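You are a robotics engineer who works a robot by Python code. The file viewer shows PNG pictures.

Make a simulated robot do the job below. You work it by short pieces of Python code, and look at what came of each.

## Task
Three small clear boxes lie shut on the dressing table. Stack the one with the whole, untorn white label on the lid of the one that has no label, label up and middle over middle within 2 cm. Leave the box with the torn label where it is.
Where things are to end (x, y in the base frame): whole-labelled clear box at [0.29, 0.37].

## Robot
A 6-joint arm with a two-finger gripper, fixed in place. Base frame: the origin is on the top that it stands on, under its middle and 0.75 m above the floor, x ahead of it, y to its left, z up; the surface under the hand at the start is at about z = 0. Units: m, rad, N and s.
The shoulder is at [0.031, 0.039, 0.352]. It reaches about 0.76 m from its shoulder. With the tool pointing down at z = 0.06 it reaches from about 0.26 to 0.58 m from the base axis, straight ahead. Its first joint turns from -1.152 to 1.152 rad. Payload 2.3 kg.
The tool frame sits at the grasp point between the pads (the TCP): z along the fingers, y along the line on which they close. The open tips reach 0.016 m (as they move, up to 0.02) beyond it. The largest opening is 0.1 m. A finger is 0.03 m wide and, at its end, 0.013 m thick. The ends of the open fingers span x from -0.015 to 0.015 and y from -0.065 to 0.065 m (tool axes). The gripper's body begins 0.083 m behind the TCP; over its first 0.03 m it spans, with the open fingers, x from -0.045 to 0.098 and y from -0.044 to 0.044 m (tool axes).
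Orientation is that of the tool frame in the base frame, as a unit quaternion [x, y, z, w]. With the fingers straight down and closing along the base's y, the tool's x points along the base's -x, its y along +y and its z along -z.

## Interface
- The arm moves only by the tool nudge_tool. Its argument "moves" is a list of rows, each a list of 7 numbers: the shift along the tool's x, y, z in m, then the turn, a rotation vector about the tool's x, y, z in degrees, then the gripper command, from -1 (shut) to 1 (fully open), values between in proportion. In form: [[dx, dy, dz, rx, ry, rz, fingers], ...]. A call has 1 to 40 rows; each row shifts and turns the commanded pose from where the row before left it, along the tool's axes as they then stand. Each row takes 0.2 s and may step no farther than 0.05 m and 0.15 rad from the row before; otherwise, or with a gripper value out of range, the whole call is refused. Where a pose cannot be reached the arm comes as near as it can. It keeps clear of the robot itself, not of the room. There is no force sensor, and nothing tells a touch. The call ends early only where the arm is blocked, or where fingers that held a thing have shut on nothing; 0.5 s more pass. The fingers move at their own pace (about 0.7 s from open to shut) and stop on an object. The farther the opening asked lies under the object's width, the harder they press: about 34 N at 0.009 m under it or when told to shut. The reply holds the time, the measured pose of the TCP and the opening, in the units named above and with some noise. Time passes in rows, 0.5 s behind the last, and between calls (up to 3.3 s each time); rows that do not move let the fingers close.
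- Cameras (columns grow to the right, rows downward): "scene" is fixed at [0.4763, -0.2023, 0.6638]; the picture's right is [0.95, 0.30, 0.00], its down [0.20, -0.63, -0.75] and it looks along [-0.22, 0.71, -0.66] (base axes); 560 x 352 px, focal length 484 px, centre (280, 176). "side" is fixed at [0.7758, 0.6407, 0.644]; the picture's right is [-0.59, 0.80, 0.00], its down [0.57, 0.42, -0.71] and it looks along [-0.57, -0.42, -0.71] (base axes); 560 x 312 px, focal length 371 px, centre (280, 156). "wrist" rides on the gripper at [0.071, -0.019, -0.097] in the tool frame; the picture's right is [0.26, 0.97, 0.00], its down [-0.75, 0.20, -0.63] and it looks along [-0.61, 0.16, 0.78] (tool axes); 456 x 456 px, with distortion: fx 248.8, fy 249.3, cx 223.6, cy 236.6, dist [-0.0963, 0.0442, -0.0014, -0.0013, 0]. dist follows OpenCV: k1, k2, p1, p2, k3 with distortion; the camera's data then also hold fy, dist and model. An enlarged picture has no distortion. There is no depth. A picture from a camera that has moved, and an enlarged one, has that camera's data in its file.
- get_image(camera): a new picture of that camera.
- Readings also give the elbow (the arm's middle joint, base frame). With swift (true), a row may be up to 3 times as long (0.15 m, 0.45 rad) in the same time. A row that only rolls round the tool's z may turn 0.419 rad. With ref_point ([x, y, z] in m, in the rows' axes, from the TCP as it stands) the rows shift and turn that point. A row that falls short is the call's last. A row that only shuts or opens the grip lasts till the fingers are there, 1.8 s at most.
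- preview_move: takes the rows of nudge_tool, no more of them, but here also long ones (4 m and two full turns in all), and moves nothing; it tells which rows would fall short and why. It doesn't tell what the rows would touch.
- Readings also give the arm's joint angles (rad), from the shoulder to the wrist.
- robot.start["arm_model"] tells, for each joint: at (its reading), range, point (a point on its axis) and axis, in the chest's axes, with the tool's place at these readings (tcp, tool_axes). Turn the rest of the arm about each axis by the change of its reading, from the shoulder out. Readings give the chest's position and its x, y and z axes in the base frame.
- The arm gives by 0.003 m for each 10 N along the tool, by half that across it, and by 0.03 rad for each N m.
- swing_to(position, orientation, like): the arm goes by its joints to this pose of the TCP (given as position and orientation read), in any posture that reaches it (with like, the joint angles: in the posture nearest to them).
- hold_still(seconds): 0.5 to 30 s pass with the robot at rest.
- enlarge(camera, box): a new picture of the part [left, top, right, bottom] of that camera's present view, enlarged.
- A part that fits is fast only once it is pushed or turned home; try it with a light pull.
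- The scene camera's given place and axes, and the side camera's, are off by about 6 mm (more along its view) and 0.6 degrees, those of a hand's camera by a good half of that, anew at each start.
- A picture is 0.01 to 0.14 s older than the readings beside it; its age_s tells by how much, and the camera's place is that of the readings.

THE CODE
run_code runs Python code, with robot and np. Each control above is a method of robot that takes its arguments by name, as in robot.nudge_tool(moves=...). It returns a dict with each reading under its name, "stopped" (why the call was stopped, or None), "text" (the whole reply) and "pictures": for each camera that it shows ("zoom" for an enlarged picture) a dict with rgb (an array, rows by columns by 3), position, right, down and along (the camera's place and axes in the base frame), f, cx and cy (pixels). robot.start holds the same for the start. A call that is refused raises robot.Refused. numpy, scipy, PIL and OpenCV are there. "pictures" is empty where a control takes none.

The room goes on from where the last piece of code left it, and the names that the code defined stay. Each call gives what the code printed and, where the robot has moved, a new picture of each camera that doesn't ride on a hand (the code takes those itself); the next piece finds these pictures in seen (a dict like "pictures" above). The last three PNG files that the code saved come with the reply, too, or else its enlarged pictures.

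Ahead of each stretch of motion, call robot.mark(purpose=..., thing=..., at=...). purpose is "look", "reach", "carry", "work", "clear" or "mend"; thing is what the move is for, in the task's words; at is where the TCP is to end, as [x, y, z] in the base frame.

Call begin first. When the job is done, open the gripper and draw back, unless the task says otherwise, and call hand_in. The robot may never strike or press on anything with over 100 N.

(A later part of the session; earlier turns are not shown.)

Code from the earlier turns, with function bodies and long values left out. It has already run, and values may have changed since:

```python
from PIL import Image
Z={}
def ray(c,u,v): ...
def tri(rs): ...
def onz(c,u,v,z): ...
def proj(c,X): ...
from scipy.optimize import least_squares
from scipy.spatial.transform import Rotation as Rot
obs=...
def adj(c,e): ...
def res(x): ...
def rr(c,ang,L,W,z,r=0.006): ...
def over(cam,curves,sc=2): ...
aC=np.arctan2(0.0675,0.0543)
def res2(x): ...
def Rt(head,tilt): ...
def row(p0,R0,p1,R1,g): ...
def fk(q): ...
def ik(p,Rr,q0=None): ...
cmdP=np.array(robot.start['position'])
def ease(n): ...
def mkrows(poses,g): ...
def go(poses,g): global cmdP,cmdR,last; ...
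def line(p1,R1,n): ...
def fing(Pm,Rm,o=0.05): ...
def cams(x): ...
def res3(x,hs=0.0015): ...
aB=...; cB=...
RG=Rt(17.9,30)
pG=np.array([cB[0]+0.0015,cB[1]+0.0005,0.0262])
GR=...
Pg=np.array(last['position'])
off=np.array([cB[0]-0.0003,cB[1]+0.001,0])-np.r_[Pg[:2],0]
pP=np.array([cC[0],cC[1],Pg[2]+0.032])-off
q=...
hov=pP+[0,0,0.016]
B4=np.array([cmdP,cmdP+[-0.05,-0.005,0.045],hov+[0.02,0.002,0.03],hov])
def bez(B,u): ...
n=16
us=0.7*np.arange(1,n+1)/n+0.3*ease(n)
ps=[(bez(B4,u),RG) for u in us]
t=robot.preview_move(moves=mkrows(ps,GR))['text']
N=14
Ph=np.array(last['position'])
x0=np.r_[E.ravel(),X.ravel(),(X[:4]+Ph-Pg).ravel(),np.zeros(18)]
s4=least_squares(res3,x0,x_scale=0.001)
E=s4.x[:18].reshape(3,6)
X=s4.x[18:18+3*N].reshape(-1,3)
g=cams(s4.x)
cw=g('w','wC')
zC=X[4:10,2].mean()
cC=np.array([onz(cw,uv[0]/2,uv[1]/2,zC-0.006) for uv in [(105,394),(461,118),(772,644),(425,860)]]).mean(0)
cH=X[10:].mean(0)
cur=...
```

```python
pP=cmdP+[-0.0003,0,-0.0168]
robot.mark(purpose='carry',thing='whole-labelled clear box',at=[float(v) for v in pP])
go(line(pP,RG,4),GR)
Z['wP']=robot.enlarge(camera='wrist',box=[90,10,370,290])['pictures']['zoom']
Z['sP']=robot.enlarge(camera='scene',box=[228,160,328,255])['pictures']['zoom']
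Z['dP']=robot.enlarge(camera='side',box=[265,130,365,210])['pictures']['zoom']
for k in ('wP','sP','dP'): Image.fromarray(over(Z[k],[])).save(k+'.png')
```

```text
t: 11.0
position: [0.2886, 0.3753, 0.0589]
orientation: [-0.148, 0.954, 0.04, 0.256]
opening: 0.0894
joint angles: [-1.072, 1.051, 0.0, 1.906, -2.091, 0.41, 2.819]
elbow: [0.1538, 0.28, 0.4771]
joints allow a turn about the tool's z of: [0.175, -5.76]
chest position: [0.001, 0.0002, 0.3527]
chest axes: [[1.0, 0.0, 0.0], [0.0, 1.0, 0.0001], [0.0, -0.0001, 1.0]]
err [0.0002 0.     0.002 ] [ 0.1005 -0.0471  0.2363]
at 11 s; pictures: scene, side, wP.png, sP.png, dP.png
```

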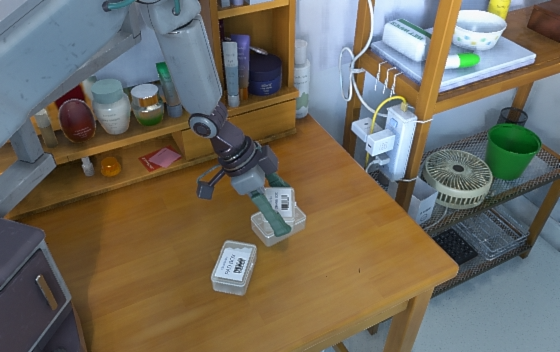

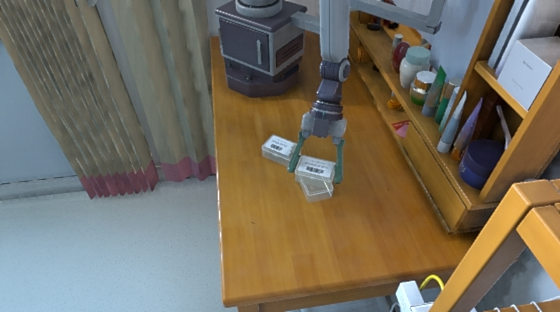

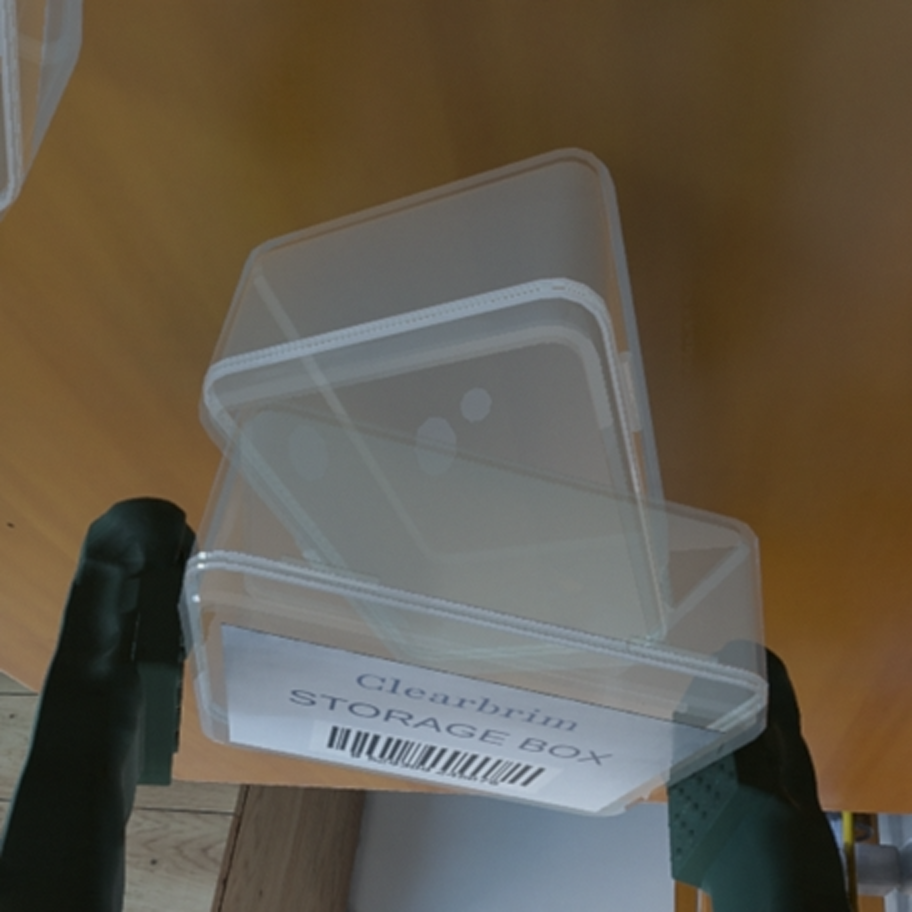

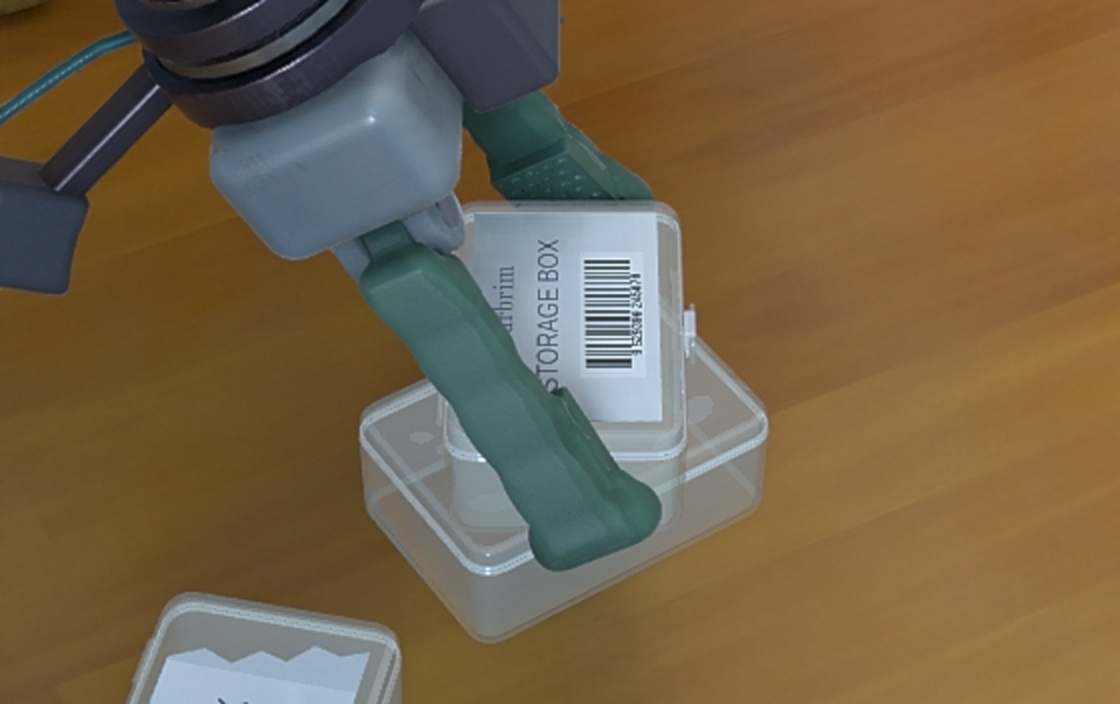

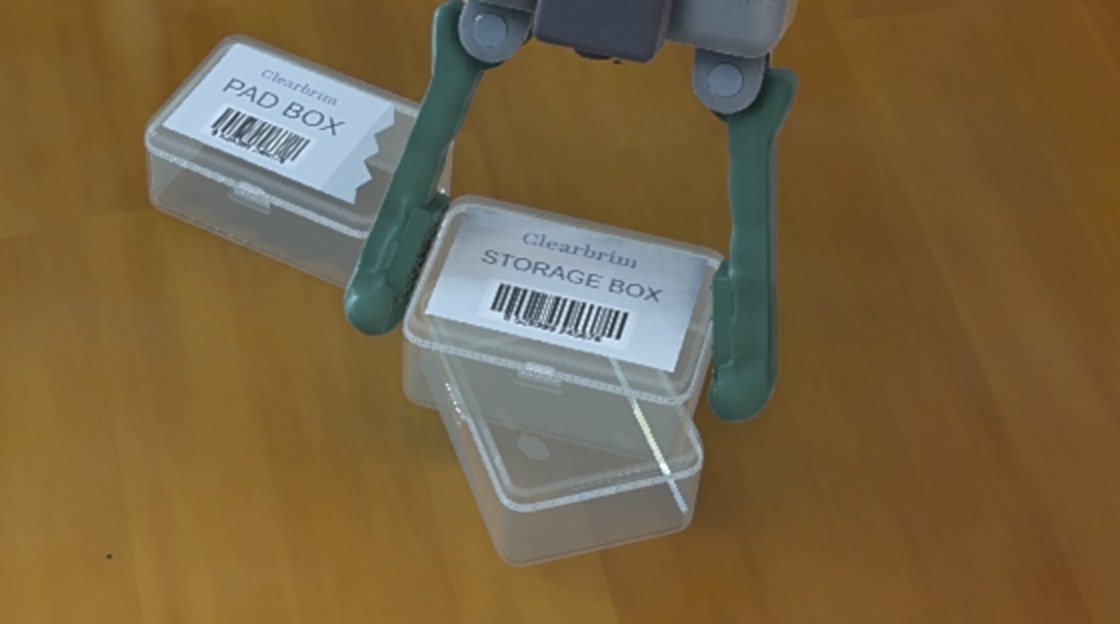

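```python
for s_,d_ in zip([(475,214),(656,213),(662,421)],[(707,260),(672,373),(425,314)]):
    print(tri([ray(g('s','sP'),*(np.array(s_)/2)),ray(g('d','dP'),*(np.array(d_)/2))]))
print(fk([-1.072, 1.002, 0.0, 1.93, -2.037, 0.398, 2.759])[0],fk(last['joint angles'])[0],fk([-0.709, 1.602, 0.0, 0.525, -0.377, 0.557, 0.674])[0])
```

```text
(array([0.2563, 0.4031, 0.0631]), [np.float64(0.00011477496481515889), np.float64(0.00011477496481520815)])
(array([0.298 , 0.4167, 0.0631]), [np.float64(0.0002786546599429346), np.float64(0.000278654659943041)])
(array([0.3191, 0.3512, 0.0631]), [np.float64(1.9155432387713215e-05), np.float64(1.9155432387652486e-05)])
[0.2884 0.3753 0.074 ] [0.2887 0.3761 0.0591] [0.5314 0.4011 0.0266]
at 11 s; pictures: none, as the robot has not moved
```

```python
up=cmdP+[-0.01,-0.0032,0.11]
print(robot.preview_move(moves=mkrows(line(up,RG,7),1))['text'])
robot.mark(purpose='clear',thing='whole-labelled clear box',at=[float(v) for v in up])
go([(cmdP,RG)]+line(up,RG,7),1)
Z['wF']=robot.enlarge(camera='wrist',box=[60,0,330,200])['pictures']['zoom']
Z['sF']=robot.enlarge(camera='scene',box=[228,160,328,255])['pictures']['zoom']
Z['dF']=robot.enlarge(camera='side',box=[265,130,365,210])['pictures']['zoom']
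for k in ('wF','sF','dF'): Image.fromarray(over(Z[k],[])).save(k+'.png')
```

```text
every row is in reach
t: 13.3
position: [0.2785, 0.3719, 0.1666]
orientation: [-0.148, 0.954, 0.039, 0.256]
opening: 0.1
joint angles: [-1.091, 0.698, 0.0, 2.028, -1.503, 0.361, 2.21]
elbow: [0.1202, 0.2327, 0.5646]
joints allow a turn about the tool's z of: [0.698, -5.236]
chest position: [0.001, 0.0002, 0.3527]
chest axes: [[1.0, 0.0, 0.0], [0.0, 1.0, 0.0], [0.0, 0.0, 1.0]]
err [ 0.0001 -0.0002 -0.0003] [ 0.2099 -0.0299  0.207 ]
at 13 s; pictures: scene, side, wF.png, sF.png, dF.png
```

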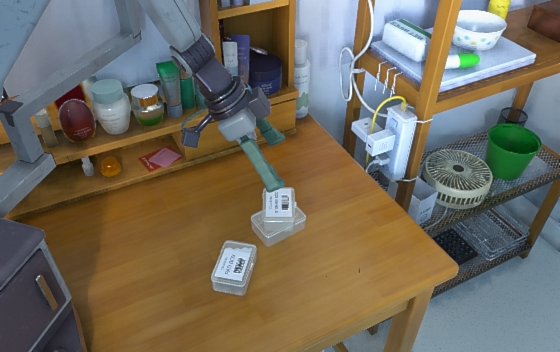

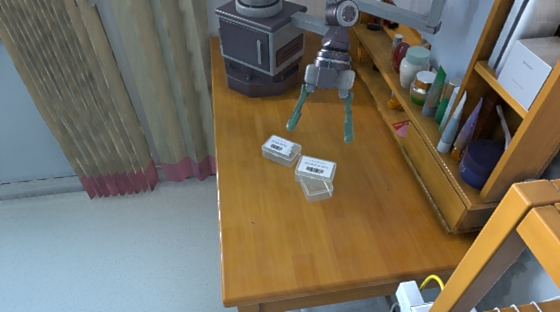

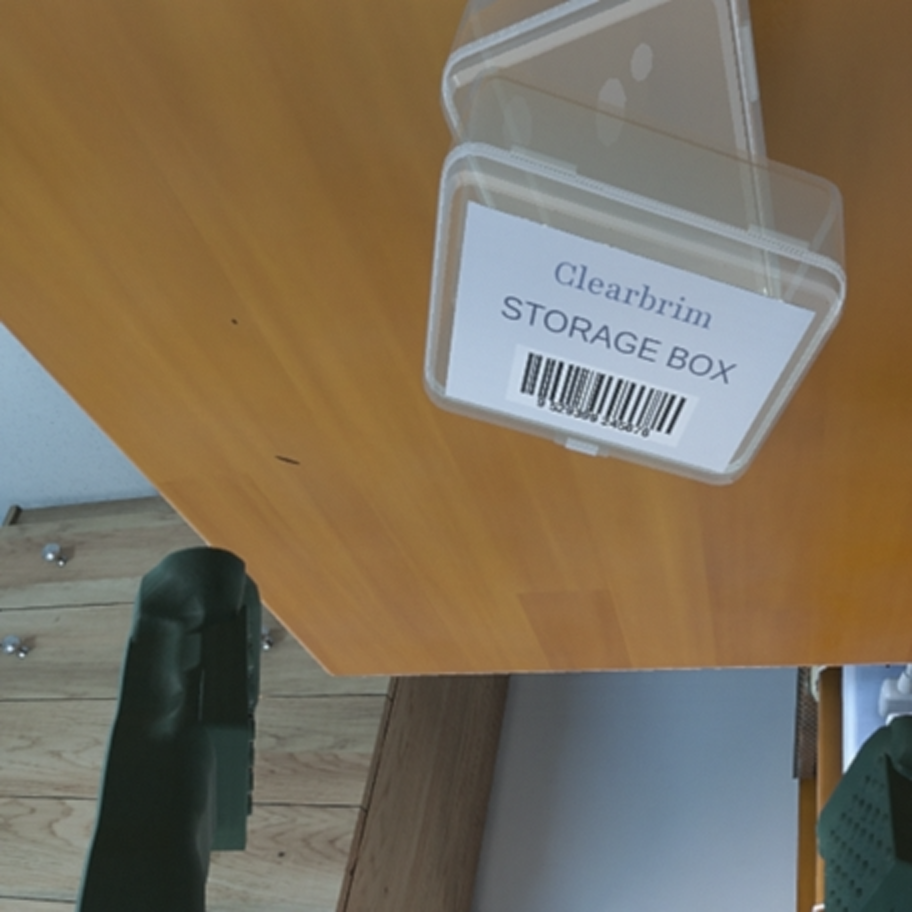

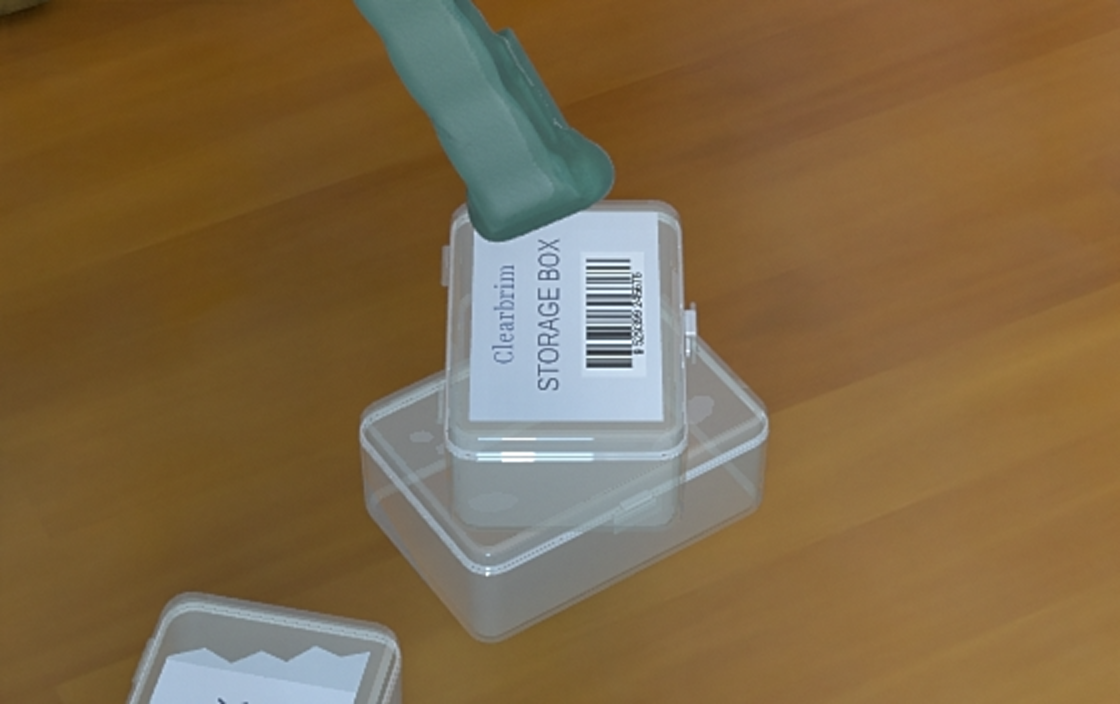

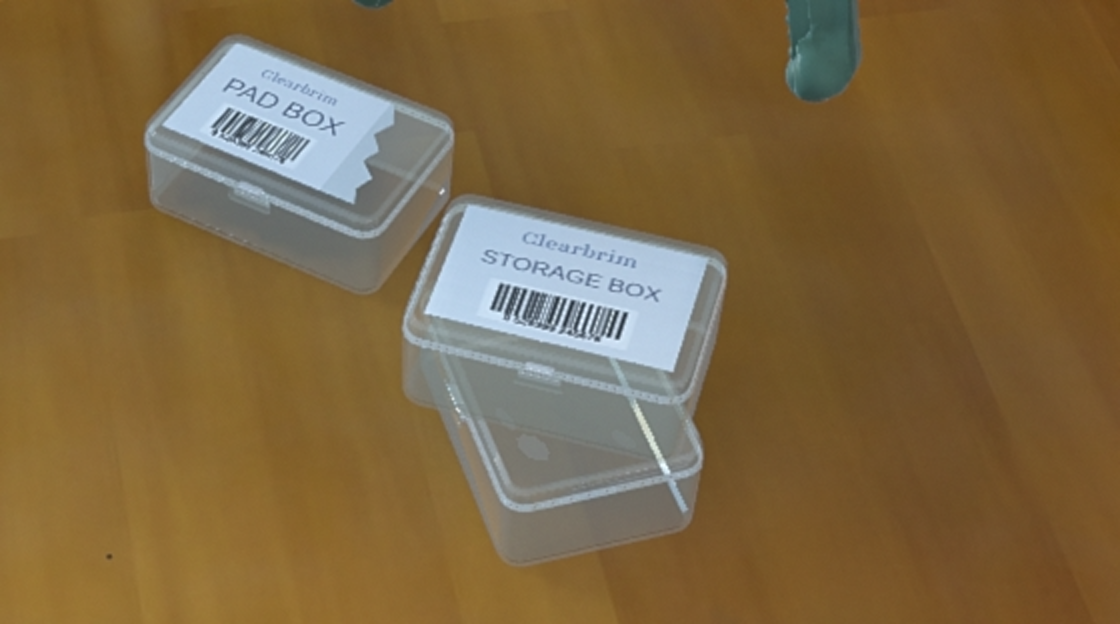

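Request:
hand_in()

```text
Handed in.
```

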